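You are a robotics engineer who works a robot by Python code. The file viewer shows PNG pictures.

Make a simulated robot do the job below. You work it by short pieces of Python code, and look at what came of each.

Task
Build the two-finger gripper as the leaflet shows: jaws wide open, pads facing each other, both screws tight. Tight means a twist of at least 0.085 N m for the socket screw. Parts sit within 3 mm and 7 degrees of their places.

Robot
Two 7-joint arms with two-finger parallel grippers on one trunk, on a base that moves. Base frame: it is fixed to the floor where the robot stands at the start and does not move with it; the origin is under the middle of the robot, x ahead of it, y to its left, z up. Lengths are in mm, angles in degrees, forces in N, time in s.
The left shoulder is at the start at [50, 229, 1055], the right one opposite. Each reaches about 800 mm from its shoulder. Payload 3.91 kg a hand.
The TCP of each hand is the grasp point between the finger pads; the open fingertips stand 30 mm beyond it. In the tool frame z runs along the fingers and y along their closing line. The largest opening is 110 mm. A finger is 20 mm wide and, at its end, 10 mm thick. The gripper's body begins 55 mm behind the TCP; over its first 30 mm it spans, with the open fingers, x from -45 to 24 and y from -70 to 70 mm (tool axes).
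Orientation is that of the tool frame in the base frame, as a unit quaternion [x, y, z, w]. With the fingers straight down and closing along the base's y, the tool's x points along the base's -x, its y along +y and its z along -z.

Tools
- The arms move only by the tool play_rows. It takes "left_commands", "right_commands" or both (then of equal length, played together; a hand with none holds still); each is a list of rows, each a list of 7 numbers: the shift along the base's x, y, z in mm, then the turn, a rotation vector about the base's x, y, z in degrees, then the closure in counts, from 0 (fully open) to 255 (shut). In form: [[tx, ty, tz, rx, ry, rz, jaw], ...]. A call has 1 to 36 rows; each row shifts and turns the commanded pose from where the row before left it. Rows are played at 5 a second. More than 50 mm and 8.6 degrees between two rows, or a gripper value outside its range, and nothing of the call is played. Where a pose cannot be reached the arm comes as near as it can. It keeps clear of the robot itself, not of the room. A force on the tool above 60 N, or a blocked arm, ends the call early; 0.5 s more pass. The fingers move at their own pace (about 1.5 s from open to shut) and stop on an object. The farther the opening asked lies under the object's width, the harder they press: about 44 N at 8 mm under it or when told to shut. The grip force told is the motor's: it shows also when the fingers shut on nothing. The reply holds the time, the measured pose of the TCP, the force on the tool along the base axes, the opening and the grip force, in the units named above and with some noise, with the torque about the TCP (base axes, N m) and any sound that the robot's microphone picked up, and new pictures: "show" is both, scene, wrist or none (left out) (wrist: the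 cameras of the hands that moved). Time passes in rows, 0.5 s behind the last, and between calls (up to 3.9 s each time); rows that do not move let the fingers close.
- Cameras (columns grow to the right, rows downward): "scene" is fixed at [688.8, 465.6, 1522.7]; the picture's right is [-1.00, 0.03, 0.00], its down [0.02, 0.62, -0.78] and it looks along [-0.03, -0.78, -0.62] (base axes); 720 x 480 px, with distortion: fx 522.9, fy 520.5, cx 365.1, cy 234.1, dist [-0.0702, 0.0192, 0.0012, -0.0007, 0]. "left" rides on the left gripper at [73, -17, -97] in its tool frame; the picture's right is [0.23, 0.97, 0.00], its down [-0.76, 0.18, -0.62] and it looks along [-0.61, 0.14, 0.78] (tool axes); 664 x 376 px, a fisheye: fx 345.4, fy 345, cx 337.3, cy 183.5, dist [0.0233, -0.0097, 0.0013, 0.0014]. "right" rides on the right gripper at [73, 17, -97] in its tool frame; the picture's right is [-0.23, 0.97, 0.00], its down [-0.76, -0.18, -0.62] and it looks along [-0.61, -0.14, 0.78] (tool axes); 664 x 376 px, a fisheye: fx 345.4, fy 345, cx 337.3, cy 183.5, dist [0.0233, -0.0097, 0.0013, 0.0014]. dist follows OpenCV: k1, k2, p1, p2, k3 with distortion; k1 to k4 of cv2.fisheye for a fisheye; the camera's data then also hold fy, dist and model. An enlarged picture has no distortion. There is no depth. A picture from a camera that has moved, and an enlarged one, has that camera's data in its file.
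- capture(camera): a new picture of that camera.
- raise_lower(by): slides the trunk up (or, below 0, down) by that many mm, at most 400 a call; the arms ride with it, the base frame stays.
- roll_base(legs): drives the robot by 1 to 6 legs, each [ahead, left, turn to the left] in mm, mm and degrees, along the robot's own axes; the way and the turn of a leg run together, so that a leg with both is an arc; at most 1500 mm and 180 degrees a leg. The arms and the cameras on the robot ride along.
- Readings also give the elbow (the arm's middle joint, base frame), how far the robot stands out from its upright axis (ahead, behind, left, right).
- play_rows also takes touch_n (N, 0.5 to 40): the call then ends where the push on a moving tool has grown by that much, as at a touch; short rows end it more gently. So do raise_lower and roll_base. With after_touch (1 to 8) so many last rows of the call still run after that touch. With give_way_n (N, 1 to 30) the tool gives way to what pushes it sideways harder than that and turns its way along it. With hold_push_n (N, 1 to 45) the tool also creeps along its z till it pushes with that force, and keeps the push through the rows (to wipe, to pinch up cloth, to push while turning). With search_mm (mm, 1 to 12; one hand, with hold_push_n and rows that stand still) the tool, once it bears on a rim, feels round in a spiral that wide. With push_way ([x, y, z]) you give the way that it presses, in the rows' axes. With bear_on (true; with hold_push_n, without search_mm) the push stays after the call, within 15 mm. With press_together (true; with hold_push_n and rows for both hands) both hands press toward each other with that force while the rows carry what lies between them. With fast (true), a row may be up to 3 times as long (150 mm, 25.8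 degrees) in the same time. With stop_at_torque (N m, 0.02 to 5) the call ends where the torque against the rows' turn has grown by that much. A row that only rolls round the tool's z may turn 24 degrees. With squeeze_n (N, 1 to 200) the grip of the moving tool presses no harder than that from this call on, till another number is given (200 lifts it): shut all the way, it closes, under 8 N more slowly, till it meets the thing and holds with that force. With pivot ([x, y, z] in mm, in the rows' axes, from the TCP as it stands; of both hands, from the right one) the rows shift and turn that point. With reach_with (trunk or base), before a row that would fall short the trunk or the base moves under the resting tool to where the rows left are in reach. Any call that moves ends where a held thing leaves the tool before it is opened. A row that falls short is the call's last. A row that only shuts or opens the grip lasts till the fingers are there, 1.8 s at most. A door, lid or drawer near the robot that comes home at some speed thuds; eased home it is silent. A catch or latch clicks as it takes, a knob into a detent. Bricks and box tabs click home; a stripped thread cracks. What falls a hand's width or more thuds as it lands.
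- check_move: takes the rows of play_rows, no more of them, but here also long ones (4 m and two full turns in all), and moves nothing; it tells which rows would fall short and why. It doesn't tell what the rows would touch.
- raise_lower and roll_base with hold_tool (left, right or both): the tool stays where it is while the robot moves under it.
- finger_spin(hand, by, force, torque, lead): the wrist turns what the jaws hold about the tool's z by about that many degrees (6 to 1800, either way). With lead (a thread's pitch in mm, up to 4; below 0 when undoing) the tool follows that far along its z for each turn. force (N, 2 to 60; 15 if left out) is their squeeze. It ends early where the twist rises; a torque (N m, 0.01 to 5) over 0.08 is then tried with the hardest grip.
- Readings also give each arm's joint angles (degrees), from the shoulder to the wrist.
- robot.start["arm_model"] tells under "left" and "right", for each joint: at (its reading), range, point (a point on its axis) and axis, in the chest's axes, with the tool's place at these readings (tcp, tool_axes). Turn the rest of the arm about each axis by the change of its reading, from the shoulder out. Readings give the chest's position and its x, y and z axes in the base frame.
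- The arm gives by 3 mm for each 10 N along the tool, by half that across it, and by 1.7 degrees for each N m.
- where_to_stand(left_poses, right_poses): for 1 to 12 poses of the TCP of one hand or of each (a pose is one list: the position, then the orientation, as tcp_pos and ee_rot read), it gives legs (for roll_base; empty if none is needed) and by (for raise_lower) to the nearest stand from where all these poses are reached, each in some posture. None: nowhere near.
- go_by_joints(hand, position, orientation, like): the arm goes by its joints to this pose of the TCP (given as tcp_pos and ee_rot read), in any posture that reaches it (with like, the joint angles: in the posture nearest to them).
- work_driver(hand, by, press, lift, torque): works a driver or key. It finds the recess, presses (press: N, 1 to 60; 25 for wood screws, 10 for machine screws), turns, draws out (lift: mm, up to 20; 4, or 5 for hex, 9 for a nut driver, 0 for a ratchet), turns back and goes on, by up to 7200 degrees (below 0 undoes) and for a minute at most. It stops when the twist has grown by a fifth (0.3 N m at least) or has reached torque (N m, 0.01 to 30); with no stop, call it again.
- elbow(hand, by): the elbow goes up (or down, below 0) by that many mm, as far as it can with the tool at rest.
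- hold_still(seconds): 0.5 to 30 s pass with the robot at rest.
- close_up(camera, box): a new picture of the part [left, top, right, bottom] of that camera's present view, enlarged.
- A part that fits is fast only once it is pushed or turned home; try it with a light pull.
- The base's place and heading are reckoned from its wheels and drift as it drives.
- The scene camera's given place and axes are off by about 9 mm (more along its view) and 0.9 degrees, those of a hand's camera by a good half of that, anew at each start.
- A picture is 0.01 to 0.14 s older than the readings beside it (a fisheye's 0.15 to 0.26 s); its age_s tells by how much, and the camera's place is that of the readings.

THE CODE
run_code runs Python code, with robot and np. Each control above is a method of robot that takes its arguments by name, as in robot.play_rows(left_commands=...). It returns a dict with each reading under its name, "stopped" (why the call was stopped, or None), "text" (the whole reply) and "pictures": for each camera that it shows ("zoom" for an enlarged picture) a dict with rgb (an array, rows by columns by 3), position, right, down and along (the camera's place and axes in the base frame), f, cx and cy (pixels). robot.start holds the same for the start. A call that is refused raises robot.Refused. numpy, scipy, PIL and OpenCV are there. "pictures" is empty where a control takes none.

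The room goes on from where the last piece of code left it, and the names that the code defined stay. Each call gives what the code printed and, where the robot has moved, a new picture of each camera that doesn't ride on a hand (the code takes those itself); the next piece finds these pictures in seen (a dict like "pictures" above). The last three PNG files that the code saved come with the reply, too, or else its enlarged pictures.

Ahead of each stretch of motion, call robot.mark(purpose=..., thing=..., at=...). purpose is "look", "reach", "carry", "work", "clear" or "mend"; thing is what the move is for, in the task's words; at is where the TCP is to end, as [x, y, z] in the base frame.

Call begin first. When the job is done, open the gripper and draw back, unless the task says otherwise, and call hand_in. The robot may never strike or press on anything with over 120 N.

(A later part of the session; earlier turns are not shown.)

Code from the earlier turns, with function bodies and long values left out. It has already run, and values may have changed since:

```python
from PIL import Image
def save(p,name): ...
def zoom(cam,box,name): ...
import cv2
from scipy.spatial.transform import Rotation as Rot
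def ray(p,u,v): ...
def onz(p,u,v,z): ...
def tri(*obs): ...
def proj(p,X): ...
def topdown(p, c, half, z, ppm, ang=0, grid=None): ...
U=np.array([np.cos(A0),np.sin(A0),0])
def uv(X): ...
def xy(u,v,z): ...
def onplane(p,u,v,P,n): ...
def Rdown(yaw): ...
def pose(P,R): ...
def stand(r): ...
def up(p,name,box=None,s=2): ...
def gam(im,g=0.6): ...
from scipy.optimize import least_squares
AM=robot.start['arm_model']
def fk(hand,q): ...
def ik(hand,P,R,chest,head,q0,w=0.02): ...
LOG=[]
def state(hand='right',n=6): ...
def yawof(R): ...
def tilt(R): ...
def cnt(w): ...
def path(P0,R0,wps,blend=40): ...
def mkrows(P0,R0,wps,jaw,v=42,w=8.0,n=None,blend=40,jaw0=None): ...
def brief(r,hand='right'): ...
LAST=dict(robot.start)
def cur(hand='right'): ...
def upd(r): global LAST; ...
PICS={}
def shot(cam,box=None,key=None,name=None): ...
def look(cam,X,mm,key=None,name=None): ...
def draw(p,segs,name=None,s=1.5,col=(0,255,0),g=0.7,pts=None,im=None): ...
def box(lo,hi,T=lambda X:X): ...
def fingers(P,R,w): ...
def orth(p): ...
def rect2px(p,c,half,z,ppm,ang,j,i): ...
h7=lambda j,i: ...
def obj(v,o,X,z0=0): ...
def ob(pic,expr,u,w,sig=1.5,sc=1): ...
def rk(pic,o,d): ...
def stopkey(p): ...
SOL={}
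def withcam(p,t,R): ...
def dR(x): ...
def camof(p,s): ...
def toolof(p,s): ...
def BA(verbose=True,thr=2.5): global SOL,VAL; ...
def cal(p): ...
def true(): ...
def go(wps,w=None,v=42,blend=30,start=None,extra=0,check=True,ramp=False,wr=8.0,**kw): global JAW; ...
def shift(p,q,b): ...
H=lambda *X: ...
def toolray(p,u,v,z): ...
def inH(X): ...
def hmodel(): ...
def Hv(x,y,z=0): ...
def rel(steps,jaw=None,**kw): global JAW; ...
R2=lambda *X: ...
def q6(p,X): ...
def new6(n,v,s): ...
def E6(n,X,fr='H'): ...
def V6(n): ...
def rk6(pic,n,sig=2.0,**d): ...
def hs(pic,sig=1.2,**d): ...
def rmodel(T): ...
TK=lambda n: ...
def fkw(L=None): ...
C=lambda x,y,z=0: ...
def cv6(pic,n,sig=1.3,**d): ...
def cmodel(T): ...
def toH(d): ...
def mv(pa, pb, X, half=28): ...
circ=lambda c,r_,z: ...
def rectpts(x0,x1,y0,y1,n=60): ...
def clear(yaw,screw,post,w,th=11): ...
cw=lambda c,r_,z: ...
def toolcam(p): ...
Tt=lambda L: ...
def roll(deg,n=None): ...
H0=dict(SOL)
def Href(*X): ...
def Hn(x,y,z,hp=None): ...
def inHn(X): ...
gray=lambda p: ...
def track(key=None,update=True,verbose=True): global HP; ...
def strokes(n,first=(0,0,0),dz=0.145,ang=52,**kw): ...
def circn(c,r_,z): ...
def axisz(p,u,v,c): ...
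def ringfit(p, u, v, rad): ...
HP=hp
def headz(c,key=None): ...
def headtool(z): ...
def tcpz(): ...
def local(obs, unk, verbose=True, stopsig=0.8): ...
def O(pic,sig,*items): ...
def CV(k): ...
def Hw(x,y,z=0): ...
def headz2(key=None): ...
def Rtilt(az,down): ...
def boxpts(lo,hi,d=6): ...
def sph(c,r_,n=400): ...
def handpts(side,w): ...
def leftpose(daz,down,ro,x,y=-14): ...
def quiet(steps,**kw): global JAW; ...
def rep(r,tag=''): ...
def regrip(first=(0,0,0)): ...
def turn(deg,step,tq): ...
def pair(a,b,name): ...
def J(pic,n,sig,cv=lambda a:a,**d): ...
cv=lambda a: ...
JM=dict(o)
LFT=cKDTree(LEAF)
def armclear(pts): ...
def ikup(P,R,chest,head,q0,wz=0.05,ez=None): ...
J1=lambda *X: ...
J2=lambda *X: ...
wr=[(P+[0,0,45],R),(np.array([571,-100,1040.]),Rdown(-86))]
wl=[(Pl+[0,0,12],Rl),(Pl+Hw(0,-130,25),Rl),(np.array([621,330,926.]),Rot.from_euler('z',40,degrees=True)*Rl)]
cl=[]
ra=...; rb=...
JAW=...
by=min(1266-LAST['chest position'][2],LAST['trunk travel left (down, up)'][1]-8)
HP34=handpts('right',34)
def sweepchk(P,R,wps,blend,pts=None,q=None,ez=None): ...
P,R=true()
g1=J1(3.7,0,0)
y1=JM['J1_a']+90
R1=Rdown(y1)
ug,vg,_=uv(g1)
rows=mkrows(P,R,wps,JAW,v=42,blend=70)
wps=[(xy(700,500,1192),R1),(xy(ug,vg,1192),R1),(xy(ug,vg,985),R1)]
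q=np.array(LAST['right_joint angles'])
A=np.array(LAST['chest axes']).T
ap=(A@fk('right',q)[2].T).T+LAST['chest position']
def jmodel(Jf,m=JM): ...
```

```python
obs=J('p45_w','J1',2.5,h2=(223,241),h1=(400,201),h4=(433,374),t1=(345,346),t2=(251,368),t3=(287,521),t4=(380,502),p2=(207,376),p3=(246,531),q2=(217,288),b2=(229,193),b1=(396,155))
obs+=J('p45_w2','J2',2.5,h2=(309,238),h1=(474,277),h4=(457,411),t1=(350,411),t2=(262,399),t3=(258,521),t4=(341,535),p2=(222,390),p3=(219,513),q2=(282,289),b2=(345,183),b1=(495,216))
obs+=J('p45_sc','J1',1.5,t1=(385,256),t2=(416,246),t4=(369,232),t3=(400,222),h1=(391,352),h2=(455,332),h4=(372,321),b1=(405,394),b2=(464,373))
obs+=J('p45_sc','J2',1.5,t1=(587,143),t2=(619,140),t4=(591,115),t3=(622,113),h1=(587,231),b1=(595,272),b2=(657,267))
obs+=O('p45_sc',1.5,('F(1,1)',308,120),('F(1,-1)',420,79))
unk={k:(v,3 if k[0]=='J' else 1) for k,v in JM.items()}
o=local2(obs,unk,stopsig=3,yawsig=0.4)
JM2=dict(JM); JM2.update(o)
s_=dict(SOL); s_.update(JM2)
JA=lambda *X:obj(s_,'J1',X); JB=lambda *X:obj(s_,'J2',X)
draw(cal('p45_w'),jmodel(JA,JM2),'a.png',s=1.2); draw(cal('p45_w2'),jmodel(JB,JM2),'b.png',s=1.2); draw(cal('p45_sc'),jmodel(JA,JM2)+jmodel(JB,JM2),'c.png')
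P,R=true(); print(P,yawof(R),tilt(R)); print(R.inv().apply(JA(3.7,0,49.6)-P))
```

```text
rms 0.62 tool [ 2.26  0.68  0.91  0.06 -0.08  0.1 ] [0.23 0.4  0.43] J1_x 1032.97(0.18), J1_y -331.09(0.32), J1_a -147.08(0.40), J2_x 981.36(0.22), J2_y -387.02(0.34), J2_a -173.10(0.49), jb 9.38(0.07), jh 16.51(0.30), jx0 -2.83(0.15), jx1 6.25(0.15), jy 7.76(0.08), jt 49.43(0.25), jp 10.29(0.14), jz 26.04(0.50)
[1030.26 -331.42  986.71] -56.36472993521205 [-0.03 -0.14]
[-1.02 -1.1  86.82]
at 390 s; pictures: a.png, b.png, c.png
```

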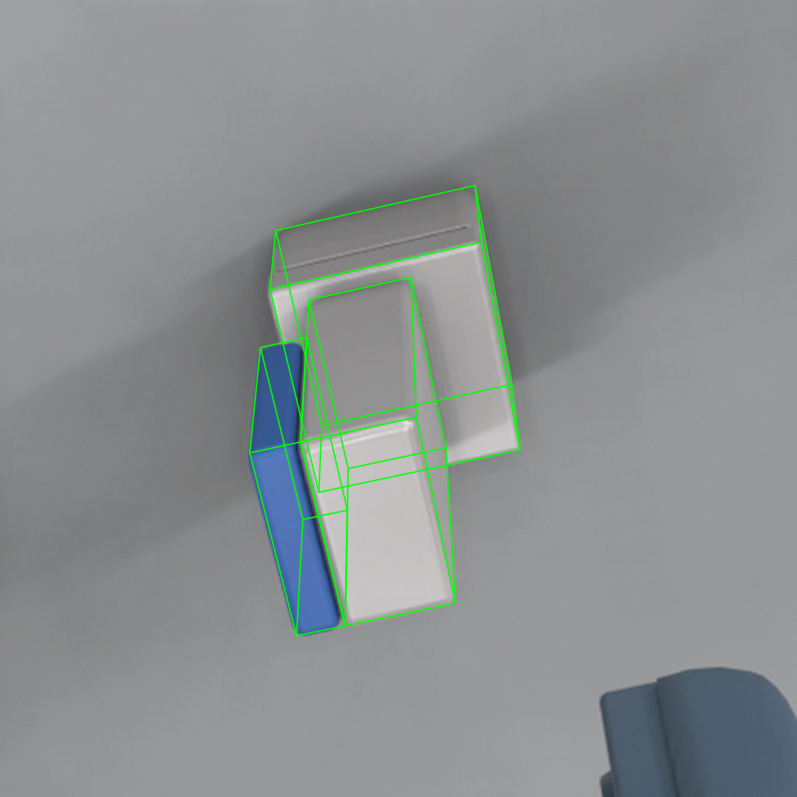

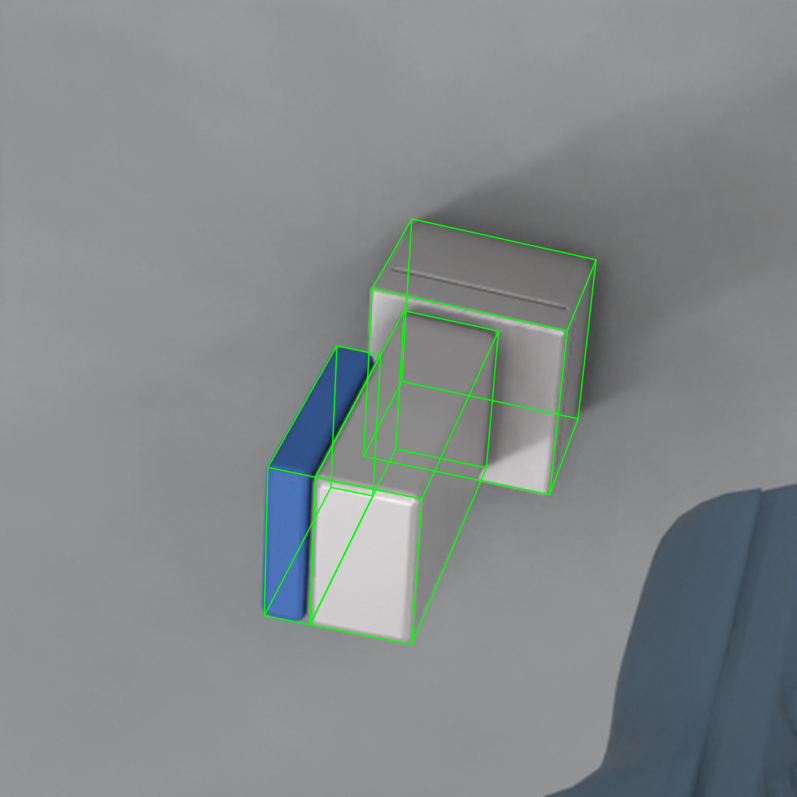

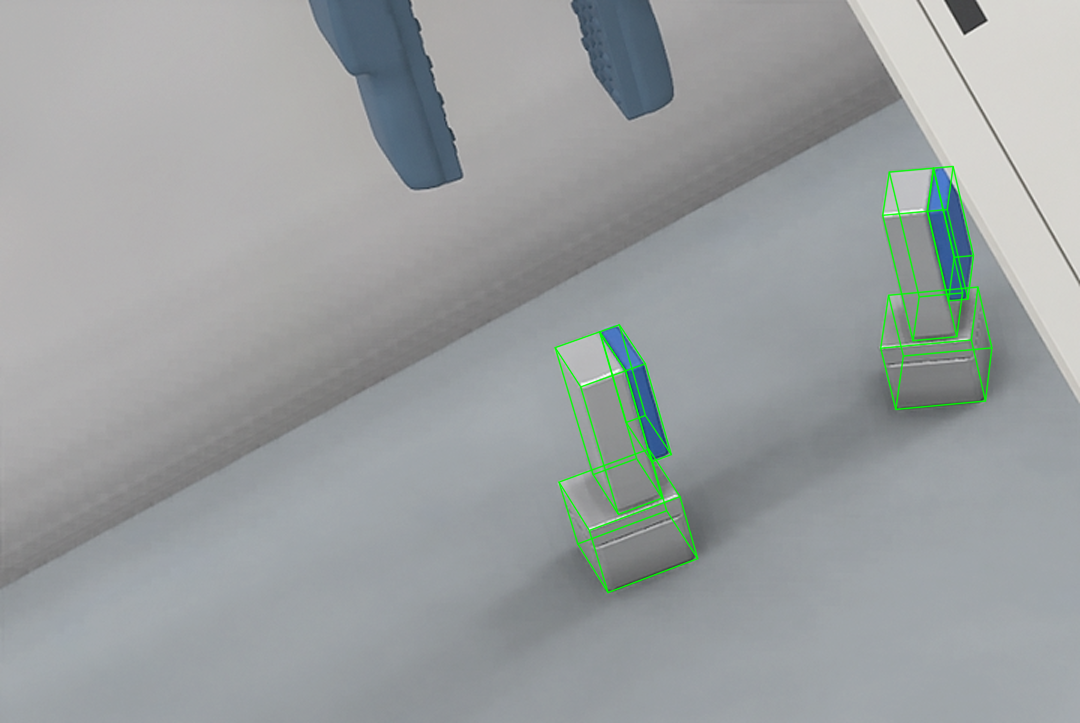

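```python
JM=JM2
G1=JA(3.73,0,60); RG1=Rdown(JM['J1_a']+90)
q=np.array(LAST['right_joint angles']); ch=np.array(LAST['chest position'])
for ez in [1180,1200,1220,1240,1260]:
    q_,e,a_=ikup(G1,RG1,ch,29.6,q,ez=ez,wz=0.1); print(ez,q_.round(0),round(e,1),uv(a_[3]).round(0),round(armclear(a_),1))
# minimal-joint-change continuation
qq=q.copy()
for z in np.linspace(986,910,9):
    qq,e,a_=ikup([G1[0],G1[1],z],RG1,ch,29.6,qq,wz=0.0)
print(qq.round(0),uv(a_[3]).round(0),armclear(a_))
p=look('scene',(ap[4]+ap[5])/2*0.6+ap[3]*0.4,260,'p45_arm'); c=cal(p)
d=(ap[5]-ap[3]); d/=np.linalg.norm(d); n1=np.cross(d,[0,0,1]); n1/=np.linalg.norm(n1); n2=np.cross(n1,d)
segs=[np.array([ap[3],ap[5]])]+[np.array([ap[3]+d*t+r_*(n1*np.cos(a)+n2*np.sin(a)) for a in np.linspace(0,2*np.pi,40)]) for t,r_ in [(0,45),(60,35),(110,35),(160,35),(220,35)]]
draw(c,segs,'a.png')
```

```text
1180 [  55.   63.  -64.   39.  -95.   75. -121.] 0.0 [ 773.  236. 1180.] 38.1
1200 [  66.   64.  -87.   39.  -81.   70. -121.] 0.0 [ 777.  241. 1200.] 50.0
1220 [  77.   64. -112.   39.  -66.   65. -122.] 0.0 [ 779.  251. 1220.] 60.8
1240 [  88.   60. -139.   39.  -46.   60. -126.] 0.0 [ 778.  269. 1240.] 70.0
1260 [  89.   59. -144.   39.  -43.   59. -127.] 0.2 [ 777.  273. 1243.] 71.5
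[  63.   64.  -81.   39.  -85.   71. -121.] [ 776.  239. 1195.] 46.75098003941788
at 390 s; pictures: a.png
```

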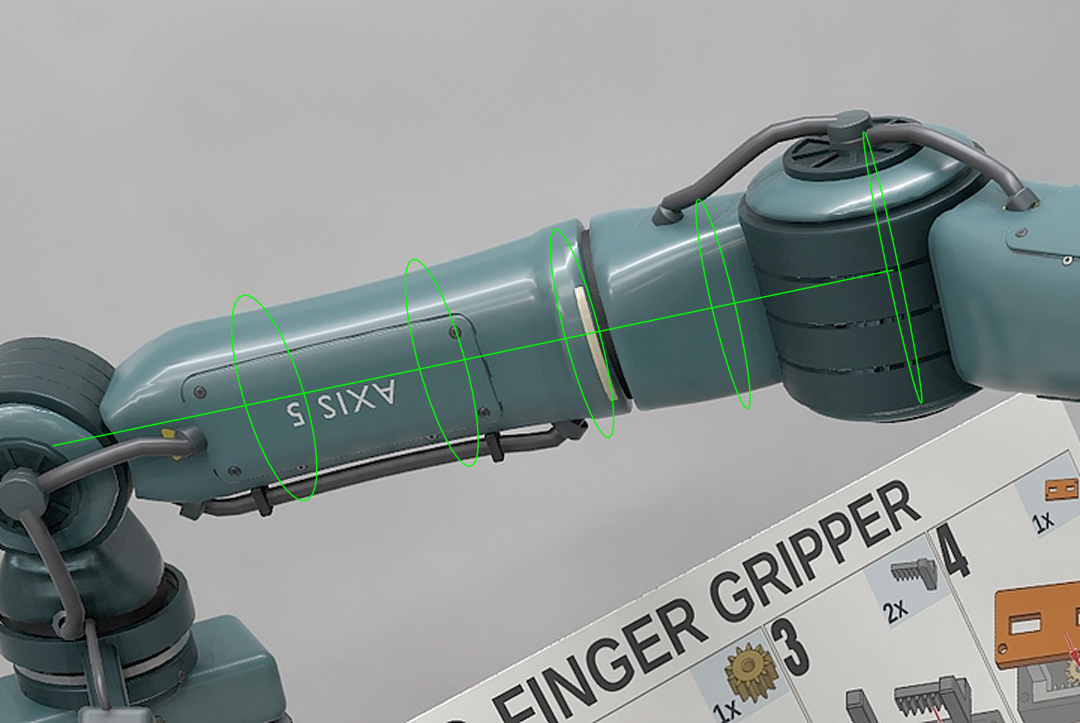

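```python
def armnow():
    q=np.array(LAST['right_joint angles']); A=np.array(LAST['chest axes']).T; ap=(A@fk('right',q)[2].T).T+LAST['chest position']
    print('elbow',uv(LAST['right_elbow']).round(0),'clear',round(armclear(ap),1),'wrist',uv(ap[5]).round(0)); return ap
robot.mark(purpose='reach',thing='first jaw',at=[float(G1[0]),float(G1[1]),float(G1[2])])
Pb,Rb=true(); c_before=cur()[0]
r=upd(robot.elbow(hand='right',by=42)); brief(r); ap=armnow()
print(cur()[0]-c_before)
```

```text
t 391.1 stop stopped (right hand): the arm was blocked; the commanded pose is now the measured one P [1028.5, -332.5, 974.7] yaw -56.56 tilt [-0.11 -0.2 ] F [-0.5, 0.1, 0.3] M [-0.01, -0.02, 0.02] w 30.6 gf 0.1 q [71.0, 71.1, -80.9, 49.6, -89.0, 79.5, -115.9] elbow [ 786.  212. 1223.]
   > right hand out of reach, approached as far as the arm can: row 1
   > the trunk leant on something, up to 66 N
   > hardest press of base, trunk or arm so far: 66 N
   > stops so far: 1
   > stopped (right hand): the arm was blocked; the commanded pose is now the measured one
elbow [ 786.  212. 1223.] clear 87.1 wrist [ 997.  419. 1164.]
[  0.5  -0.4 -11.1]
at 391 s; hardest press of base, trunk or arm so far: 66 N; pictures: scene
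```

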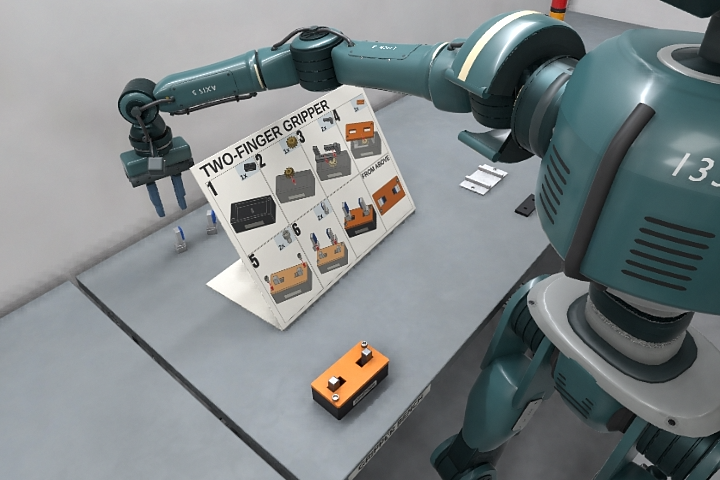

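```python
print(r['text'])
print(AM['right']['range'], AM['right']['at'])
print({k:v for k,v in LOG[-2].items() if k not in('text',)})
p=shot('scene',[400,0,720,213],'p46a','a.png'); p=shot('scene',[400,200,720,480],'p46b','b.png')
```

```text
time_s: 391.1
left_tcp_pos: [586.6, 442.7, 1006.4]
left_ee_rot: [0.741, 0.176, 0.63, -0.152]
left_force: [1.4, -0.3, -0.5]
left_moment: [0.01, -0.02, 0.0]
left_gripper_width: 3.7
left_gripper_force: 0.0
left_joint angles: [21.4, 67.3, -68.2, 130.7, -44.8, -61.2, -77.6]
left_elbow: [178.6, 507.5, 1128.5]
right_tcp_pos: [1028.5, -332.5, 974.7]
right_ee_rot: [0.474, 0.881, -0.002, 0.0]
right_force: [-0.5, 0.1, 0.3]
right_moment: [-0.01, -0.02, 0.02]
right_gripper_width: 30.6
right_gripper_force: 0.1
right_joint angles: [71.0, 71.1, -80.9, 49.6, -89.0, 79.5, -115.9]
right_elbow: [734.2, -351.6, 1222.6]
right hand out of reach, approached as far as the arm can: row 1
the trunk leant on something, up to 66 N
trunk travel left (down, up): [-476.0, 27.0]
robot x, y, heading: [334.9, 13.2, 29.6]
stands out: [487.0, 295.0, 573.0, 691.0]
chest position: [336.7, 16.7, 1255.4]
chest axes: [[0.8694, 0.4941, 0.0001], [-0.4941, 0.8694, -0.0001], [-0.0002, 0.0, 1.0]]
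hardest press of base, trunk or arm so far: 66 N
stops so far: 1
stopped (right hand): the arm was blocked; the commanded pose is now the measured one
[[-66.0, 170.0], [-23.0, 147.0], [-147.0, 147.0], [2.0, 144.0], [-164.0, 164.0], [-115.0, 115.0], [-172.0, 172.0]] [117.28, 44.94, -76.54, 104.32, -60.66, 115.16, -111.55]
{'stopped': None, 'time_s': 389.5, 'left_tcp_pos': [585.1, 442.1, 1018.5], 'left_ee_rot': [0.74, 0.178, 0.63, -0.154], 'left_force': [0.7, -0.3, 0.5], 'left_mean force': [0.13, 0.01, 0.02], 'left_moment': [-0.04, 0.03, -0.01], 'left_gripper_width': 3.7, 'left_gripper_force': 0.0, 'left_joint angles': [21.9, 67.7, -67.7, 131.6, -43.5, -61.3, -78.4], 'left_elbow': [178.4, 515.3, 1139.4], 'right_tcp_pos': [1028.0, -332.1, 985.8], 'right_ee_rot': [0.473, 0.881, -0.002, 0.0], 'right_force': [0.0, 0.1, -0.1], 'right_mean force': [-0.21, 0.35, -0.06], 'right_moment': [-0.02, -0.04, -0.02], 'right_gripper_width': 30.6, 'right_gripper_force': 0.1, 'right_joint angles': [71.5, 71.3, -80.2, 49.9, -89.6, 80.4, -115.8], 'right_elbow': [733.7, -353.6, 1225.7], "right joints allow a turn about the tool's z of": [280.0, -50.0], 'trunk travel left (down, up)': [-481.0, 22.0], 'robot x, y, heading': [334.7, 13.3, 29.6], 'stands out': [487.0, 295.0, 574.0, 692.0], 'chest position': [335.0, 17.2, 1261.7], 'chest axes': [[0.8694, 0.4941, 0.0001], [-0.4941, 0.8694, 0.0], [-0.0001, 0.0, 1.0]]}
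at 391 s; hardest press of base, trunk or arm so far: 66 N; pictures: a.png, b.png
```

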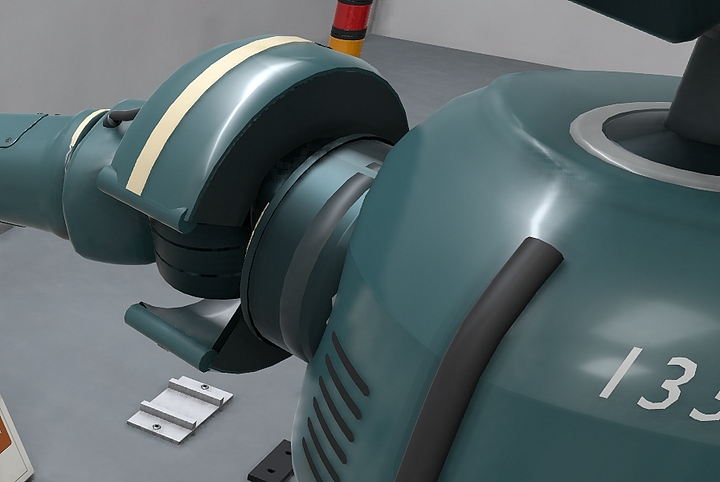

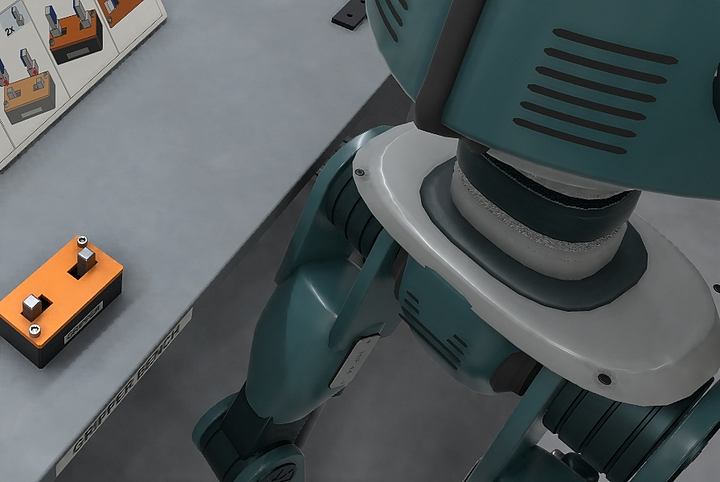

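```python
p=shot('scene',[490,240,610,320],'p46c'); Image.fromarray(gam(np.asarray(p['rgb']),0.6)).save('a.png')
p=shot('scene',[420,330,620,480],'p46d'); Image.fromarray(gam(np.asarray(p['rgb']),0.6)).save('b.png')
p=shot('scene',None,'p46e')
a=np.asarray(PICS['p44']['rgb']); b=np.asarray(p['rgb'])
Image.fromarray(np.hstack([cv2.resize(gam(x[220:480,400:720],0.6),None,fx=2,fy=2,interpolation=cv2.INTER_CUBIC) for x in (a,b)])).save('c.png')
print(cl, by, wr, wl, ra, rb)
for l in LOG[-14:]: print(l['time_s'],l['chest position'],l['robot x, y, heading'],l['trunk travel left (down, up)'],l['stands out'])
```

```text
[23, 27, 29, 32, 45, 63, 77, 89, 102, 115, 130, 148, 169, 184, 200, 208, 221, 238, 260, 264, 272, 286, 299, 304] 99.90000000000009 [(array([719.8,  45.3, 963.5]), Rotation.from_matrix(array([[ 0.27, -0.96,  0.  ],
                            [-0.96, -0.27, -0.01],
                            [ 0.01, -0.  , -1.  ]]))), (array([ 571., -100., 1040.]), Rotation.from_matrix(array([[-0.07,  1.  ,  0.  ],
                            [ 1.  ,  0.07,  0.  ],
                            [ 0.  ,  0.  , -1.  ]])))] [(array([657.5,  23. , 912.4]), Rotation.from_matrix(array([[ 0.1 , -0.68,  0.72],
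                            [-0.09, -0.73, -0.68],
                            [ 0.99, -0.  , -0.13]]))), (array([563.  , 112.28, 925.4 ]), Rotation.from_matrix(array([[ 0.1 , -0.68,  0.72],
                            [-0.09, -0.73, -0.68],
                            [ 0.99, -0.  , -0.13]]))), (array([621., 330., 926.]), Rotation.from_matrix(array([[ 0.13, -0.05,  0.99],
                            [-0.01, -1.  , -0.05],
                            [ 0.99, -0.  , -0.13]])))] Rotation.from_matrix(array([[-0.07,  1.  ,  0.  ],
                            [ 1.  ,  0.07,  0.  ],
                            [ 0.  ,  0.  , -1.  ]])) Rotation.from_matrix(array([[ 0.13, -0.05,  0.99],
                            [-0.01, -1.  , -0.05],
                            [ 0.99, -0.  , -0.13]]))
360.4 [193.1, 87.7, 1163.2] [190.9, 91.9, -0.3] [-382.0, 121.0] [586.0, 295.0, 411.0, 346.0]
362.7 [193.1, 87.9, 1162.2] [190.9, 91.9, -0.3] [-382.0, 121.0] [587.0, 295.0, 411.0, 345.0]
365.8 [192.7, 88.1, 1162.2] [190.9, 91.9, -0.3] [-382.0, 121.0] [586.0, 295.0, 411.0, 345.0]
368.9 [190.8, 89.6, 1161.2] [190.9, 91.9, -0.3] [-382.0, 121.0] [587.0, 295.0, 411.0, 346.0]
371.1 [191.1, 89.7, 1161.2] [190.9, 91.9, -0.3] [-382.0, 121.0] [585.0, 295.0, 411.0, 345.0]
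372.1 [191.2, 89.6, 1161.2] [190.9, 91.9, -0.3] [-382.0, 121.0] [587.0, 295.0, 411.0, 346.0]
373.0 [191.2, 89.6, 1161.2] [190.9, 91.9, -0.3] [-382.0, 121.0] [587.0, 295.0, 411.0, 347.0]
374.8 [190.7, 89.5, 1161.2] [190.9, 91.9, -0.3] [-382.0, 121.0] [587.0, 295.0, 411.0, 345.0]
375.5 [190.9, 89.6, 1161.2] [190.9, 91.9, -0.3] [-382.0, 121.0] [587.0, 295.0, 411.0, 345.0]
381.0 [191.8, 88.7, 1166.1] [190.9, 91.9, -0.3] [-382.0, 121.0] [460.0, 295.0, 573.0, 520.0]
382.8 [192.3, 88.6, 1261.3] [190.9, 91.9, -0.3] [-482.0, 21.0] [460.0, 295.0, 574.0, 520.0]
384.8 [335.0, 16.4, 1261.9] [334.4, 13.5, 29.6] [-481.0, 22.0] [459.0, 295.0, 574.0, 519.0]
389.5 [335.0, 17.2, 1261.7] [334.7, 13.3, 29.6] [-481.0, 22.0] [487.0, 295.0, 574.0, 692.0]
391.1 [336.7, 16.7, 1255.4] [334.9, 13.2, 29.6] [-476.0, 27.0] [487.0, 295.0, 573.0, 691.0]
at 391 s; hardest press of base, trunk or arm so far: 66 N; pictures: a.png, b.png, c.png
```

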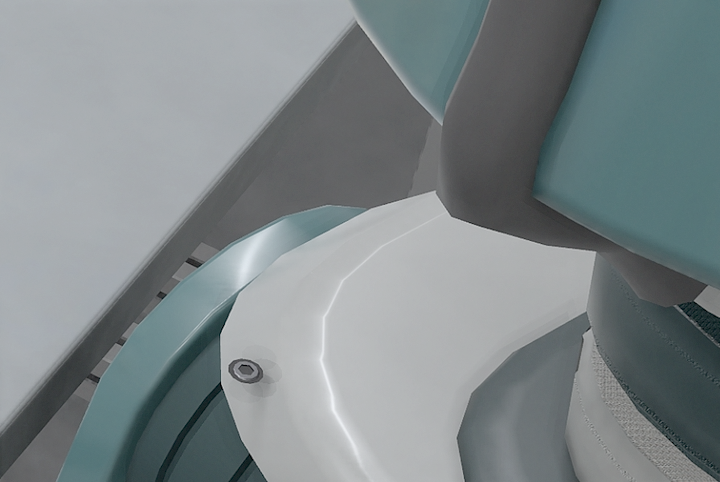

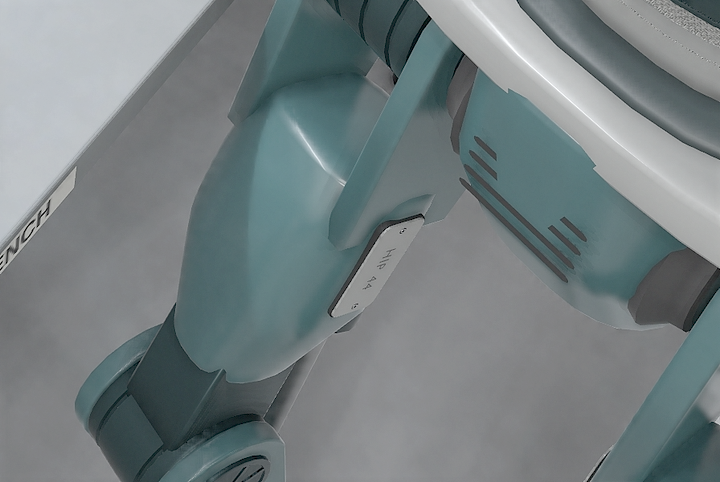

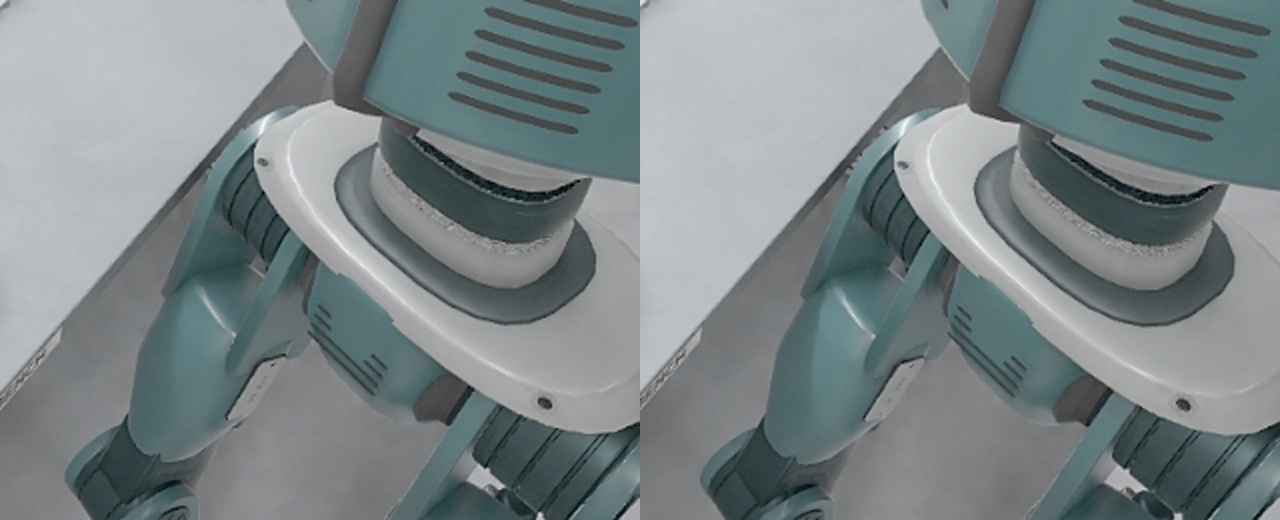

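```python
c=cal('p46e'); cb=cal('p46b'); cc=cal('p46c')
base=np.array([335.5,14.5,0]); Rb_=Rot.from_euler('z',29.9,degrees=True)
W=lambda a,b,z:base+Rb_.apply([a,b,z])
print(PICS['p46b']['rgb'].shape)
f=lambda x:np.r_[proj(cb,W(x[0],-x[1],x[2]))[0]-[360,172],proj(cb,W(x[0],x[1],x[2]))[0]-[604,379]]
s=least_squares(f,[50,130,950]); print(s.x,s.fun,uv(W(s.x[0],-s.x[1],s.x[2])))
# silhouette of the hip's outer plate, on assumed side planes
for L_ in (170,180,190,200,210):
    pts_=[]
    for px in [(330,206),(285,217),(215,254),(160,305),(118,350),(85,410),(60,478)]:
        o_=cc['position']; d_=onz(cc,*px,900)-o_; n_=Rb_.apply([0,1,0]); t_=(-L_-(o_-base)@n_)/(d_@n_); X=o_+t_*d_
        pts_.append((*Rb_.inv().apply(X-base)[[0,2]].round(0),round(uv(X)[0])))
    print(L_,[tuple(int(a) for a in p_) for p_ in pts_])
for px in [(355,18),(160,240),(0,425)]: print('edge',uv(onz(cc,*px,850.3)))
print([ (l['time_s'],l['right_joint angles'][2],l['chest position'][2]) for l in LOG[:60:2]])
```

```text
(482, 720, 3)
[ 39.27 118.36 951.04] [-0.65  0.78  0.52 -0.62] [369.58 227.49 951.04]
170 [(-54, 922, 387), (-35, 927, 394), (-9, 926, 402), (10, 916, 408), (23, 905, 413), (31, 886, 416), (35, 860, 417)]
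180 [(-70, 906, 392), (-50, 912, 398), (-23, 911, 407), (-4, 900, 413), (10, 890, 418), (18, 870, 421), (22, 844, 422)]
190 [(-85, 891, 396), (-65, 897, 403), (-36, 896, 412), (-17, 885, 418), (-3, 874, 423), (5, 854, 426), (9, 827, 427)]
200 [(-100, 876, 400), (-79, 881, 407), (-50, 881, 417), (-31, 870, 423), (-16, 858, 428), (-8, 837, 431), (-4, 810, 432)]
210 [(-115, 860, 405), (-94, 866, 412), (-64, 865, 422), (-44, 854, 428), (-30, 843, 433), (-21, 821, 436), (-16, 793, 438)]
edge [440.51 -54.33 850.3 ]
edge [442.53  87.95 850.3 ]
edge [443.41 189.39 850.3 ]
[(1.9, -76.5, 1055.1), (2.9, -76.5, 1055.1), (4.0, -76.5, 1055.1), (5.0, -76.5, 1055.1), (10.4, -100.0, 1156.1), (13.5, -116.6, 1154.6), (18.0, -107.9, 1148.8), (19.9, -106.1, 1148.8), (25.5, -98.4, 1150.7), (29.2, -99.0, 1150.7), (32.9, -103.0, 1155.4), (37.0, -97.7, 1155.4), (40.6, -98.2, 1155.4), (45.8, -99.3, 1155.4), (53.0, -96.5, 1153.6), (58.6, -107.7, 1161.2), (65.1, -99.0, 1155.9), (68.6, -100.0, 1155.9), (70.8, -100.0, 1155.9), (76.5, -108.1, 1156.8), (83.1, -97.5, 1151.1), (86.5, -97.9, 1151.1), (97.2, -97.2, 1152.6), (115.3, -97.6, 1154.3), (132.4, -96.2, 1153.7), (152.6, -96.3, 1163.7), (169.7, -95.5, 1164.3), (178.8, -95.0, 1165.5), (185.4, -106.8, 1158.9), (191.0, -96.8, 1158.7)]
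at 391 s; hardest press of base, trunk or arm so far: 66 N; pictures: none, as the robot has not moved
```

```python
Ha=H0['H_a']+HP[2]
G2=JB(3.73,0,60); RG2=Rdown(JM['J2_a']+90)
PL=Hn(-34.5+3.73,-0.6,38.4+60); RPL=Rdown(Ha+90); PR=Hn(35.5-3.73,-0.8,38.4+60); RPR=Rdown(Ha-90)
def nat(P,R,ch,head,q0,q3=None):
    Rc=Rot.from_euler('z',head,degrees=True).as_matrix(); Pc=Rc.T@(np.array(P)-ch); Rt=Rc.T@R.as_matrix()
    lo,hi=np.array(AM['right']['range']).T; lo=lo+2; hi=hi-2
    def f(q):
        p,r_,pts=fk('right',q); return np.r_[p-Pc,300*Rot.from_matrix(r_@Rt.T).as_rotvec(),0.002*(q-q0),0.05*(q[2]-q3)]
    s=least_squares(f,np.clip(q0,lo+1,hi-1),bounds=(lo,hi)); return s.x,np.linalg.norm(s.fun[:6]),(Rc@fk('right',s.x)[2].T).T+ch
qj=np.array([63,64,-81,39,-85,71,-121.]); ql_=np.array([93,51,-80,120,-82,100,-24.]); qr_=np.array([93,51,-80,130,-82,100,140.])
for du,dv,cz in [(0,0,1262),(0,0,1282),(-20,0,1282),(-20,40,1282),(-20,80,1282),(-25,120,1282),(-25,160,1282),(-25,200,1282)]:
    ch=xy(243+du,231+dv,cz); s_=''
    for G_,R_ in [(G1,RG1),(G2,RG2)]:
        for q3 in (-80,-110,-135):
            q_,e,a_=nat(G_,R_,ch,29.6,qj,q3); s_+=' %3.0f'%armclear(a_)
        s_+=' (q4 %2.0f e%.0f) |'%(q_[3],e)
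    for G_,R_,q0_ in [(PL,RPL,ql_),(PR,RPR,qr_)]:
        q_,e,a_=nat(G_,R_,ch,29.6,q0_,-80); s_+=' %s e%.0f'%(q_.round(0),e)
    print(du,dv,cz,s_)
```

```text
0 0 1262   47  60  69 (q4 39 e0) |  57  66  74 (q4 54 e0) | [  58.   53.  -80.  126. -115.   88.  -36.] e0 [  52.   61.  -80.  137. -119.   87.  149.] e0
0 0 1282   51  63  70 (q4 34 e0) |  62  71  78 (q4 51 e0) | [  55.   52.  -80.  124. -118.   87.  -36.] e0 [  49.   60.  -80.  135. -123.   86.  148.] e0
-20 0 1282   37  37  37 (q4  8 e1) |  52  62  69 (q4 41 e0) | [  55.   55.  -80.  123. -117.   85.  -40.] e0 [  49.   64.  -80.  134. -121.   83.  144.] e0
-20 40 1282   48  57  64 (q4 30 e0) |  58  66  72 (q4 46 e0) | [  52.   61.  -80.  130. -119.   84.  -38.] e0 [  45.   70.  -80.  141. -125.   81.  145.] e0
-20 80 1282   54  64  71 (q4 39 e0) |  63  68  73 (q4 49 e0) | [  47.   67.  -80.  137. -123.   82.  -36.] e0 [  42.   74.  -82.  142. -128.   77.  144.] e20
-25 120 1282   57  66  72 (q4 41 e0) |  64  68  71 (q4 48 e0) | [  43.   74.  -81.  142. -126.   79.  -36.] e4 [  38.   81.  -85.  142. -130.   70.  141.] e41
-25 160 1282   63  69  74 (q4 44 e0) |  68  70  71 (q4 48 e0) | [  40.   79.  -83.  142. -128.   73.  -39.] e28 [  32.   88.  -88.  142. -135.   60.  139.] e58
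-25 200 1282   67  71  75 (q4 46 e0) |  71  71  71 (q4 47 e0) | [  36.   85.  -86.  142. -132.   65.  -41.] e48 [  19.   96.  -88.  142. -147.   47.  141.] e68
at 391 s; hardest press of base, trunk or arm so far: 66 N; pictures: none, as the robot has not moved
```

```python
p=shot('left',None,'p46l'); Image.fromarray(cv2.resize(gam(np.asarray(p['rgb']),0.7),None,fx=1.5,fy=1.5,interpolation=cv2.INTER_CUBIC)).save('a.png')
st=robot.start['pictures']; print(st.keys())
Image.fromarray(np.vstack([gam(np.asarray(st[k]['rgb']),0.7) for k in ('left','right')])).save('b.png')
Image.fromarray(gam(np.asarray(st['scene']['rgb']),0.6)).save('c.png')
print([(k,v['cam']) for k,v in PICS.items() if v['cam']=='left'])
```

```text
dict_keys(['scene', 'right', 'left'])
[('p1_left', 'left'), ('p40_l', 'left'), ('L0', 'left'), ('L1', 'left'), ('p46l', 'left')]
at 391 s; hardest press of base, trunk or arm so far: 66 N; pictures: a.png, b.png, c.png
```

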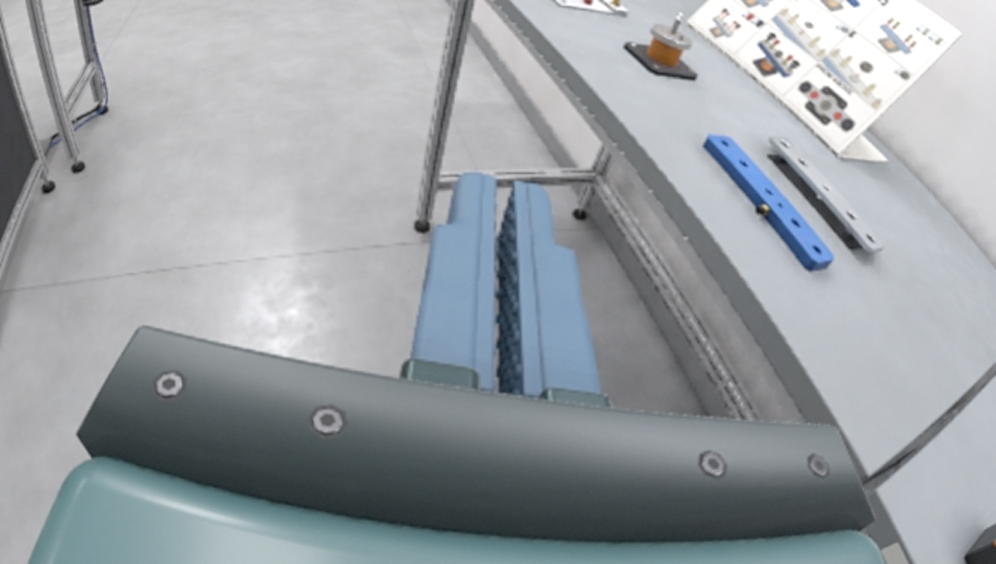

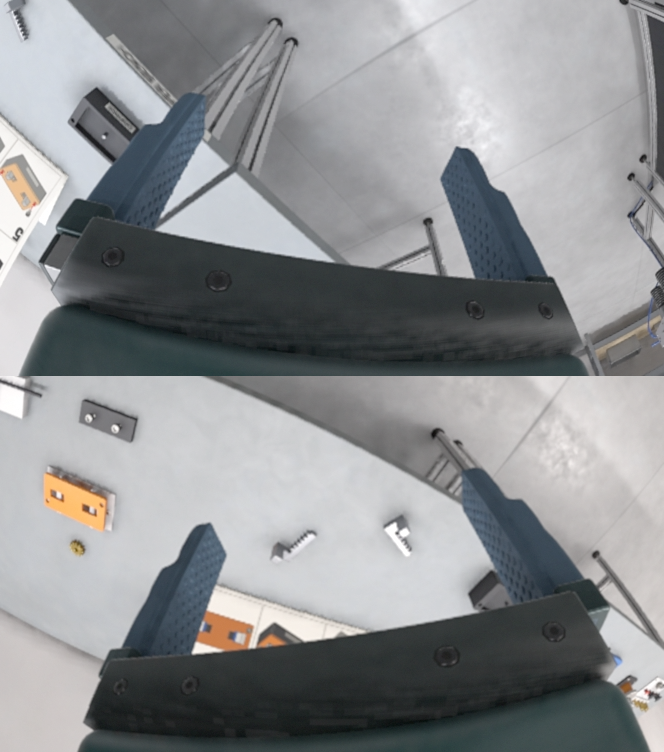

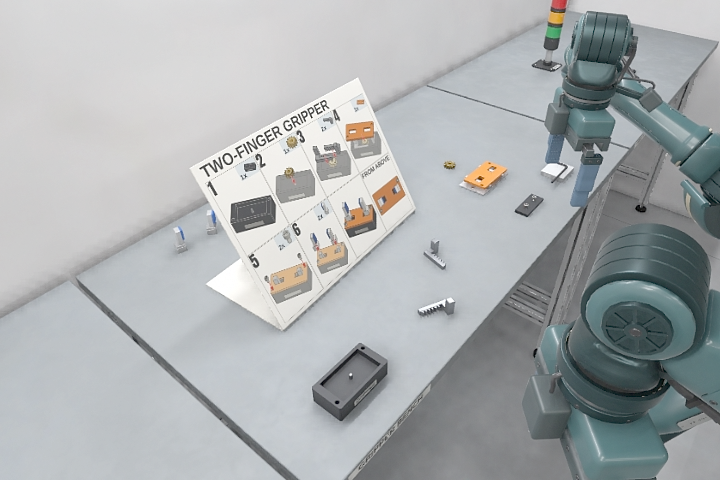

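```python
pl=st['left']; legs_=[]
for px in [(275,22),(291,42)]: X=onz(pl,*px,10); legs_.append(X); print('foot',uv(X))
print('foot(r)',uv(onz(st['right'],438,432-376,10)), 'seam',uv(onz(pl,238,166,850)))
LEG=legs_[0] if uv(legs_[0])[1]<uv(legs_[1])[1] else legs_[1]
def evalst(du,dv,dh,cz):
    ch=xy(243+du,231+dv,cz); h=29.6+dh; Rh=Rot.from_euler('z',h,degrees=True)
    l=Rh.inv().apply(LEG-ch)[:2]; s_='leg in robot frame %s | hip u %.0f thigh u %.0f |'%(l.round(0),uv(ch+Rh.apply([0,-195,0]))[0],uv(ch+Rh.apply([70,-195,0]))[0])
    for G_,R_ in [(G1,RG1),(G2,RG2)]:
        for q3 in (-80,-125):
            q_,e,a_=nat(G_,R_,ch,h,qj,q3); s_+=' %3.0f'%armclear(a_)
        s_+=' (q2 %2.0f q4 %2.0f e%.0f) |'%(q_[1],q_[3],e)
    for G_,R_,q0_ in [(PL,RPL,ql_),(PR,RPR,qr_)]:
        q_,e,a_=nat(G_+[0,0,25],R_,ch,h,q0_,-100); s_+=' q4 %.0f q7 %.0f e%.0f'%(q_[3],q_[6],e)
    print(du,dv,dh,cz,s_)
for c_ in [(0,0,0,1262),(-20,40,0,1256),(-20,60,0,1256),(-20,45,8,1256),(-25,60,8,1256),(-20,20,8,1256),(-15,0,8,1256),(-15,0,8,1280),(-20,10,8,1280),(-15,-10,10,1280)]: evalst(*c_)
```

```text
foot [497.76 553.94  10.  ]
foot [500.34 645.77  10.  ]
foot(r) [495.27 552.78  10.  ] seam [440.05 612.77 850.  ]
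0 0 0 1262 leg in robot frame [ 390. -131.] | hip u 427 thigh u 450 |  47  66 (q2 62 q4 39 e0) |  57  71 (q2 76 q4 54 e0) | q4 128 q7 -31 e0 q4 140 q7 153 e0
-20 40 0 1256 leg in robot frame [ 359. -163.] | hip u 407 thigh u 430 |  43  59 (q2 66 q4 37 e0) |  52  63 (q2 79 q4 50 e0) | q4 135 q7 -33 e0 q4 142 q7 147 e18
-20 60 0 1256 leg in robot frame [ 340. -170.] | hip u 407 thigh u 430 |  46  62 (q2 69 q4 41 e0) |  55  64 (q2 82 q4 52 e0) | q4 139 q7 -32 e0 q4 142 q7 145 e32
-20 45 8 1256 leg in robot frame [ 328. -213.] | hip u 414 thigh u 428 |  56  66 (q2 80 q4 44 e0) |  68  65 (q2 92 q4 54 e0) | q4 142 q7 -31 e0 q4 142 q7 144 e45
-25 60 8 1256 leg in robot frame [ 314. -221.] | hip u 409 thigh u 423 |  57  65 (q2 81 q4 44 e0) |  68  64 (q2 93 q4 52 e0) | q4 142 q7 -33 e9 q4 142 q7 141 e53
-20 20 8 1256 leg in robot frame [ 352. -208.] | hip u 414 thigh u 428 |  51  63 (q2 76 q4 40 e0) |  64  65 (q2 89 q4 52 e0) | q4 137 q7 -32 e0 q4 142 q7 147 e27
-15 0 8 1256 leg in robot frame [ 371. -199.] | hip u 419 thigh u 433 |  50  63 (q2 74 q4 39 e0) |  63  66 (q2 87 q4 53 e0) | q4 134 q7 -31 e0 q4 142 q7 150 e14
-15 0 8 1280 leg in robot frame [ 371. -199.] | hip u 419 thigh u 433 |  54  66 (q2 70 q4 34 e0) |  67  73 (q2 84 q4 49 e0) | q4 132 q7 -31 e0 q4 142 q7 152 e5
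-20 10 8 1280 leg in robot frame [ 362. -206.] | hip u 414 thigh u 428 |  53  65 (q2 71 q4 33 e0) |  66  72 (q2 84 q4 47 e0) | q4 133 q7 -32 e0 q4 142 q7 150 e10
-15 -10 10 1280 leg in robot frame [ 374. -210.] | hip u 420 thigh u 432 |  55  66 (q2 71 q4 34 e0) |  69  73 (q2 85 q4 49 e0) | q4 132 q7 -31 e0 q4 142 q7 152 e3
at 391 s; hardest press of base, trunk or arm so far: 66 N; pictures: none, as the robot has not moved
```

```python
evalst(-23,0,10,1280)
Pn=cur()[0]
robot.mark(purpose='mend',thing='room between the trunk and the bench edge',at=[float(x) for x in Pn])
d_=Rot.from_euler('z',-34.6,degrees=True).apply(xy(-23,0,0))
r=upd(robot.roll_base(legs=[[float(d_[0]),float(d_[1]),10.0]],hold_tool='right')); brief(r); ap=armnow()
print(LAST['robot x, y, heading'],uv(LAST['chest position']),LAST['trunk travel left (down, up)'])
```

```text
-23 0 10 1280 leg in robot frame [ 365. -219.] | hip u 412 thigh u 424 |  52  62 (q2 71 q4 30 e0) |  66  71 (q2 85 q4 46 e0) | q4 133 q7 -33 e0 q4 142 q7 150 e8
t 393.3 stop None P [1029.1, -332.2, 975.5] yaw -56.46 tilt [0.05 0.1 ] F [-0.1, 1.1, -0.4] M [0.01, 0.03, 0.01] w 30.6 gf 0.0 q [63.3, 83.9, -80.3, 46.8, -80.3, 75.9, -122.5] elbow [ 767.  239. 1236.]
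   > hardest press of base, trunk or arm so far: 66 N
   > stops so far: 1
elbow [ 767.  239. 1236.] clear 94.2 wrist [ 997.  419. 1166.]
[319.2, 28.1, 39.9] [ 221.94  231.92 1256.7 ] [-476.0, 27.0]
at 393 s; hardest press of base, trunk or arm so far: 66 N; pictures: scene
```

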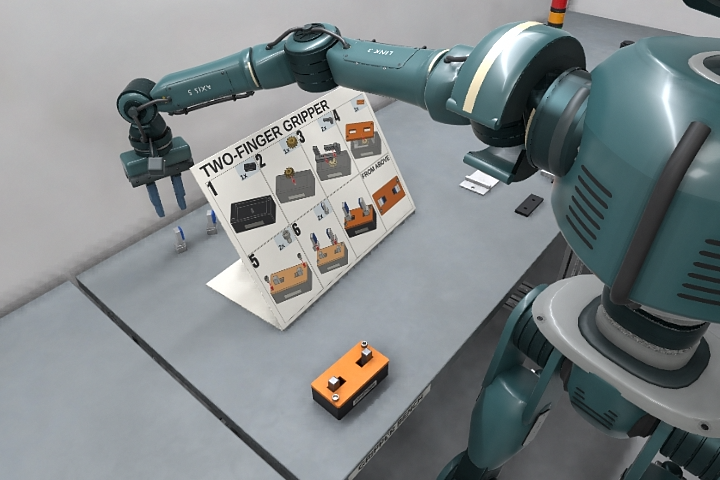

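```python
q=np.array(LAST['right_joint angles']); ch=np.array(LAST['chest position']); HEAD=LAST['robot x, y, heading'][2]
def cont_(P0,P1,R,ch0,ch1,q,n=10):
    for t in np.linspace(0,1,n): q,e,a_=ikup(P0+(P1-P0)*t,R,ch0+(ch1-ch0)*t,HEAD,q,wz=0.0)
    return q,e,a_
for dz_ in (0,23):
    q_,e,a_=cont_(cur()[0],G1+[0,0,2],RG1,ch,ch+[0,0,dz_],q); print(dz_,q_.round(0),e,uv(a_[3]).round(0),armclear(a_))
p=shot('right',[290,25,390,125],'p47_w','a.png')
p=look('scene',J1(0,0,62),150,'p47_sc','b.png')
```

```text
0 [  55.   78.  -83.   38.  -72.   68. -127.] 4.337473359977313e-05 [ 762.  266. 1209.] 52.72456888230878
23 [  52.   74.  -83.   33.  -70.   66. -129.] 9.107389767544393e-05 [ 758.  279. 1218.] 56.20087600881626
at 393 s; hardest press of base, trunk or arm so far: 66 N; pictures: a.png, b.png
```

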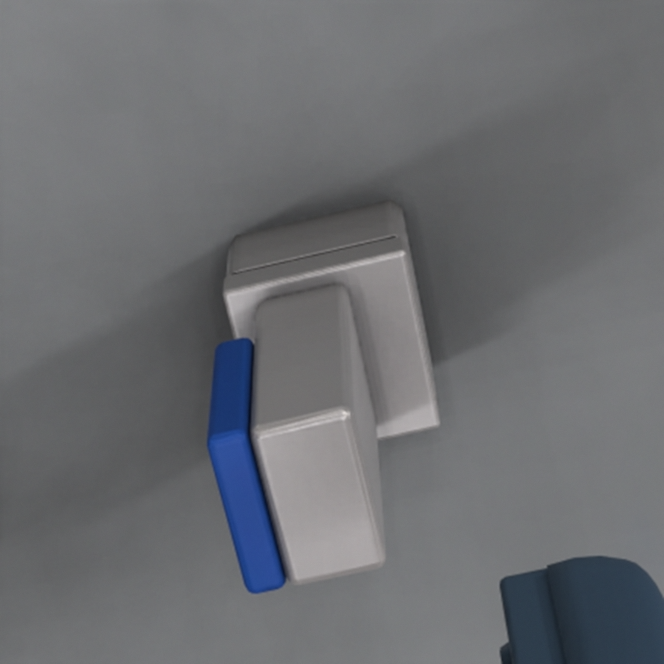

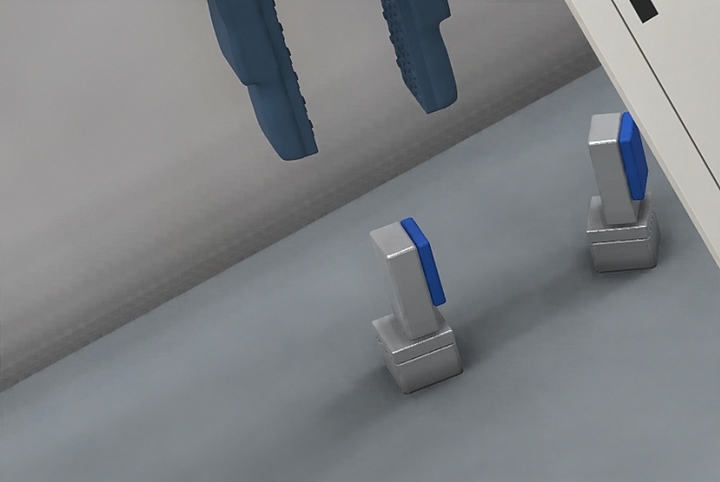

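```python
for k,v in JM.items(): SOL[k]=v
obs=J('p47_w','J1',2.5,h2=(223,289),h1=(405,249),h4=(439,425),t1=(350,408),t2=(251,431),t3=(289,585),t4=(386,565),p2=(206,439),p3=(248,595),q2=(216,340),b2=(229,238),b1=(400,199))
obs+=O('p47_sc',1.5,('F(1,1)',318,153),('F(1,-1)',427,113))
o=local2(obs,{'J1_a':(JM['J1_a'],0.5)},stopsig=4,yawsig=0.6)
P,R=true(); OFF=P-cur()[0]; OFFR=R*cur()[1].inv(); print(P,yawof(R),tilt(R),OFF)
robot.mark(purpose='reach',thing='first jaw',at=[float(G1[0]),float(G1[1]),float(G1[2]+2)])
r=upd(robot.raise_lower(by=22,hold_tool='right')); brief(r); ap=armnow()
if r['stopped'] is None and 'leant' not in r['text']:
    RG1=Rdown(o['J1_a']+90)
    r=go([(G1+[0,0,27],RG1)],v=15,start=(cur()[0]+OFF,OFFR*cur()[1]),extra=2); ap=armnow()
    p=shot('right',[280,60,400,180],'p48_w','a.png')
    p=look('scene',J1(0,0,50),110,'p48_sc','b.png')
print(LAST['chest position'])
```

```text
rms 0.40 tool [ 0.38  1.66  0.19 -0.1   0.03 -0.  ] [0.15 0.24 0.37] J1_a -146.98(0.37)
[1029.48 -330.54  975.69] -56.4666254886172 [0.03 0.01] [0.38 1.66 0.19]
t 394.2 stop None P [1028.1, -332.5, 974.1] yaw -56.46 tilt [0. 0.] F [0.6, 0.4, 0.0] M [-0.04, 0.01, -0.06] w 30.6 gf 0.1 q [61.7, 82.2, -82.7, 44.6, -77.5, 72.9, -123.7] elbow [ 764.  248. 1249.]
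   > hardest press of base, trunk or arm so far: 66 N
   > stops so far: 1
elbow [ 764.  248. 1249.] clear 99.7 wrist [ 997.  418. 1165.]
t 395.7 stop None P [1029.5, -334.2, 937.9] yaw -56.87 tilt [0. 0.] F [0.7, -0.3, 1.4] M [0.0, 0.01, 0.01] w 30.6 gf 0.0 q [56.7, 78.0, -83.5, 38.6, -73.0, 68.8, -126.5] elbow [ 762.  262. 1234.]
   > right joints allow a turn about the tool's z of: [300.0, -40.0]
   > hardest press of base, trunk or arm so far: 66 N
   > stops so far: 1
elbow [ 762.  262. 1234.] clear 74.7 wrist [ 998.  418. 1128.]
[318.8, 30.6, 1275.7]
at 396 s; hardest press of base, trunk or arm so far: 66 N; pictures: scene, a.png, b.png
```

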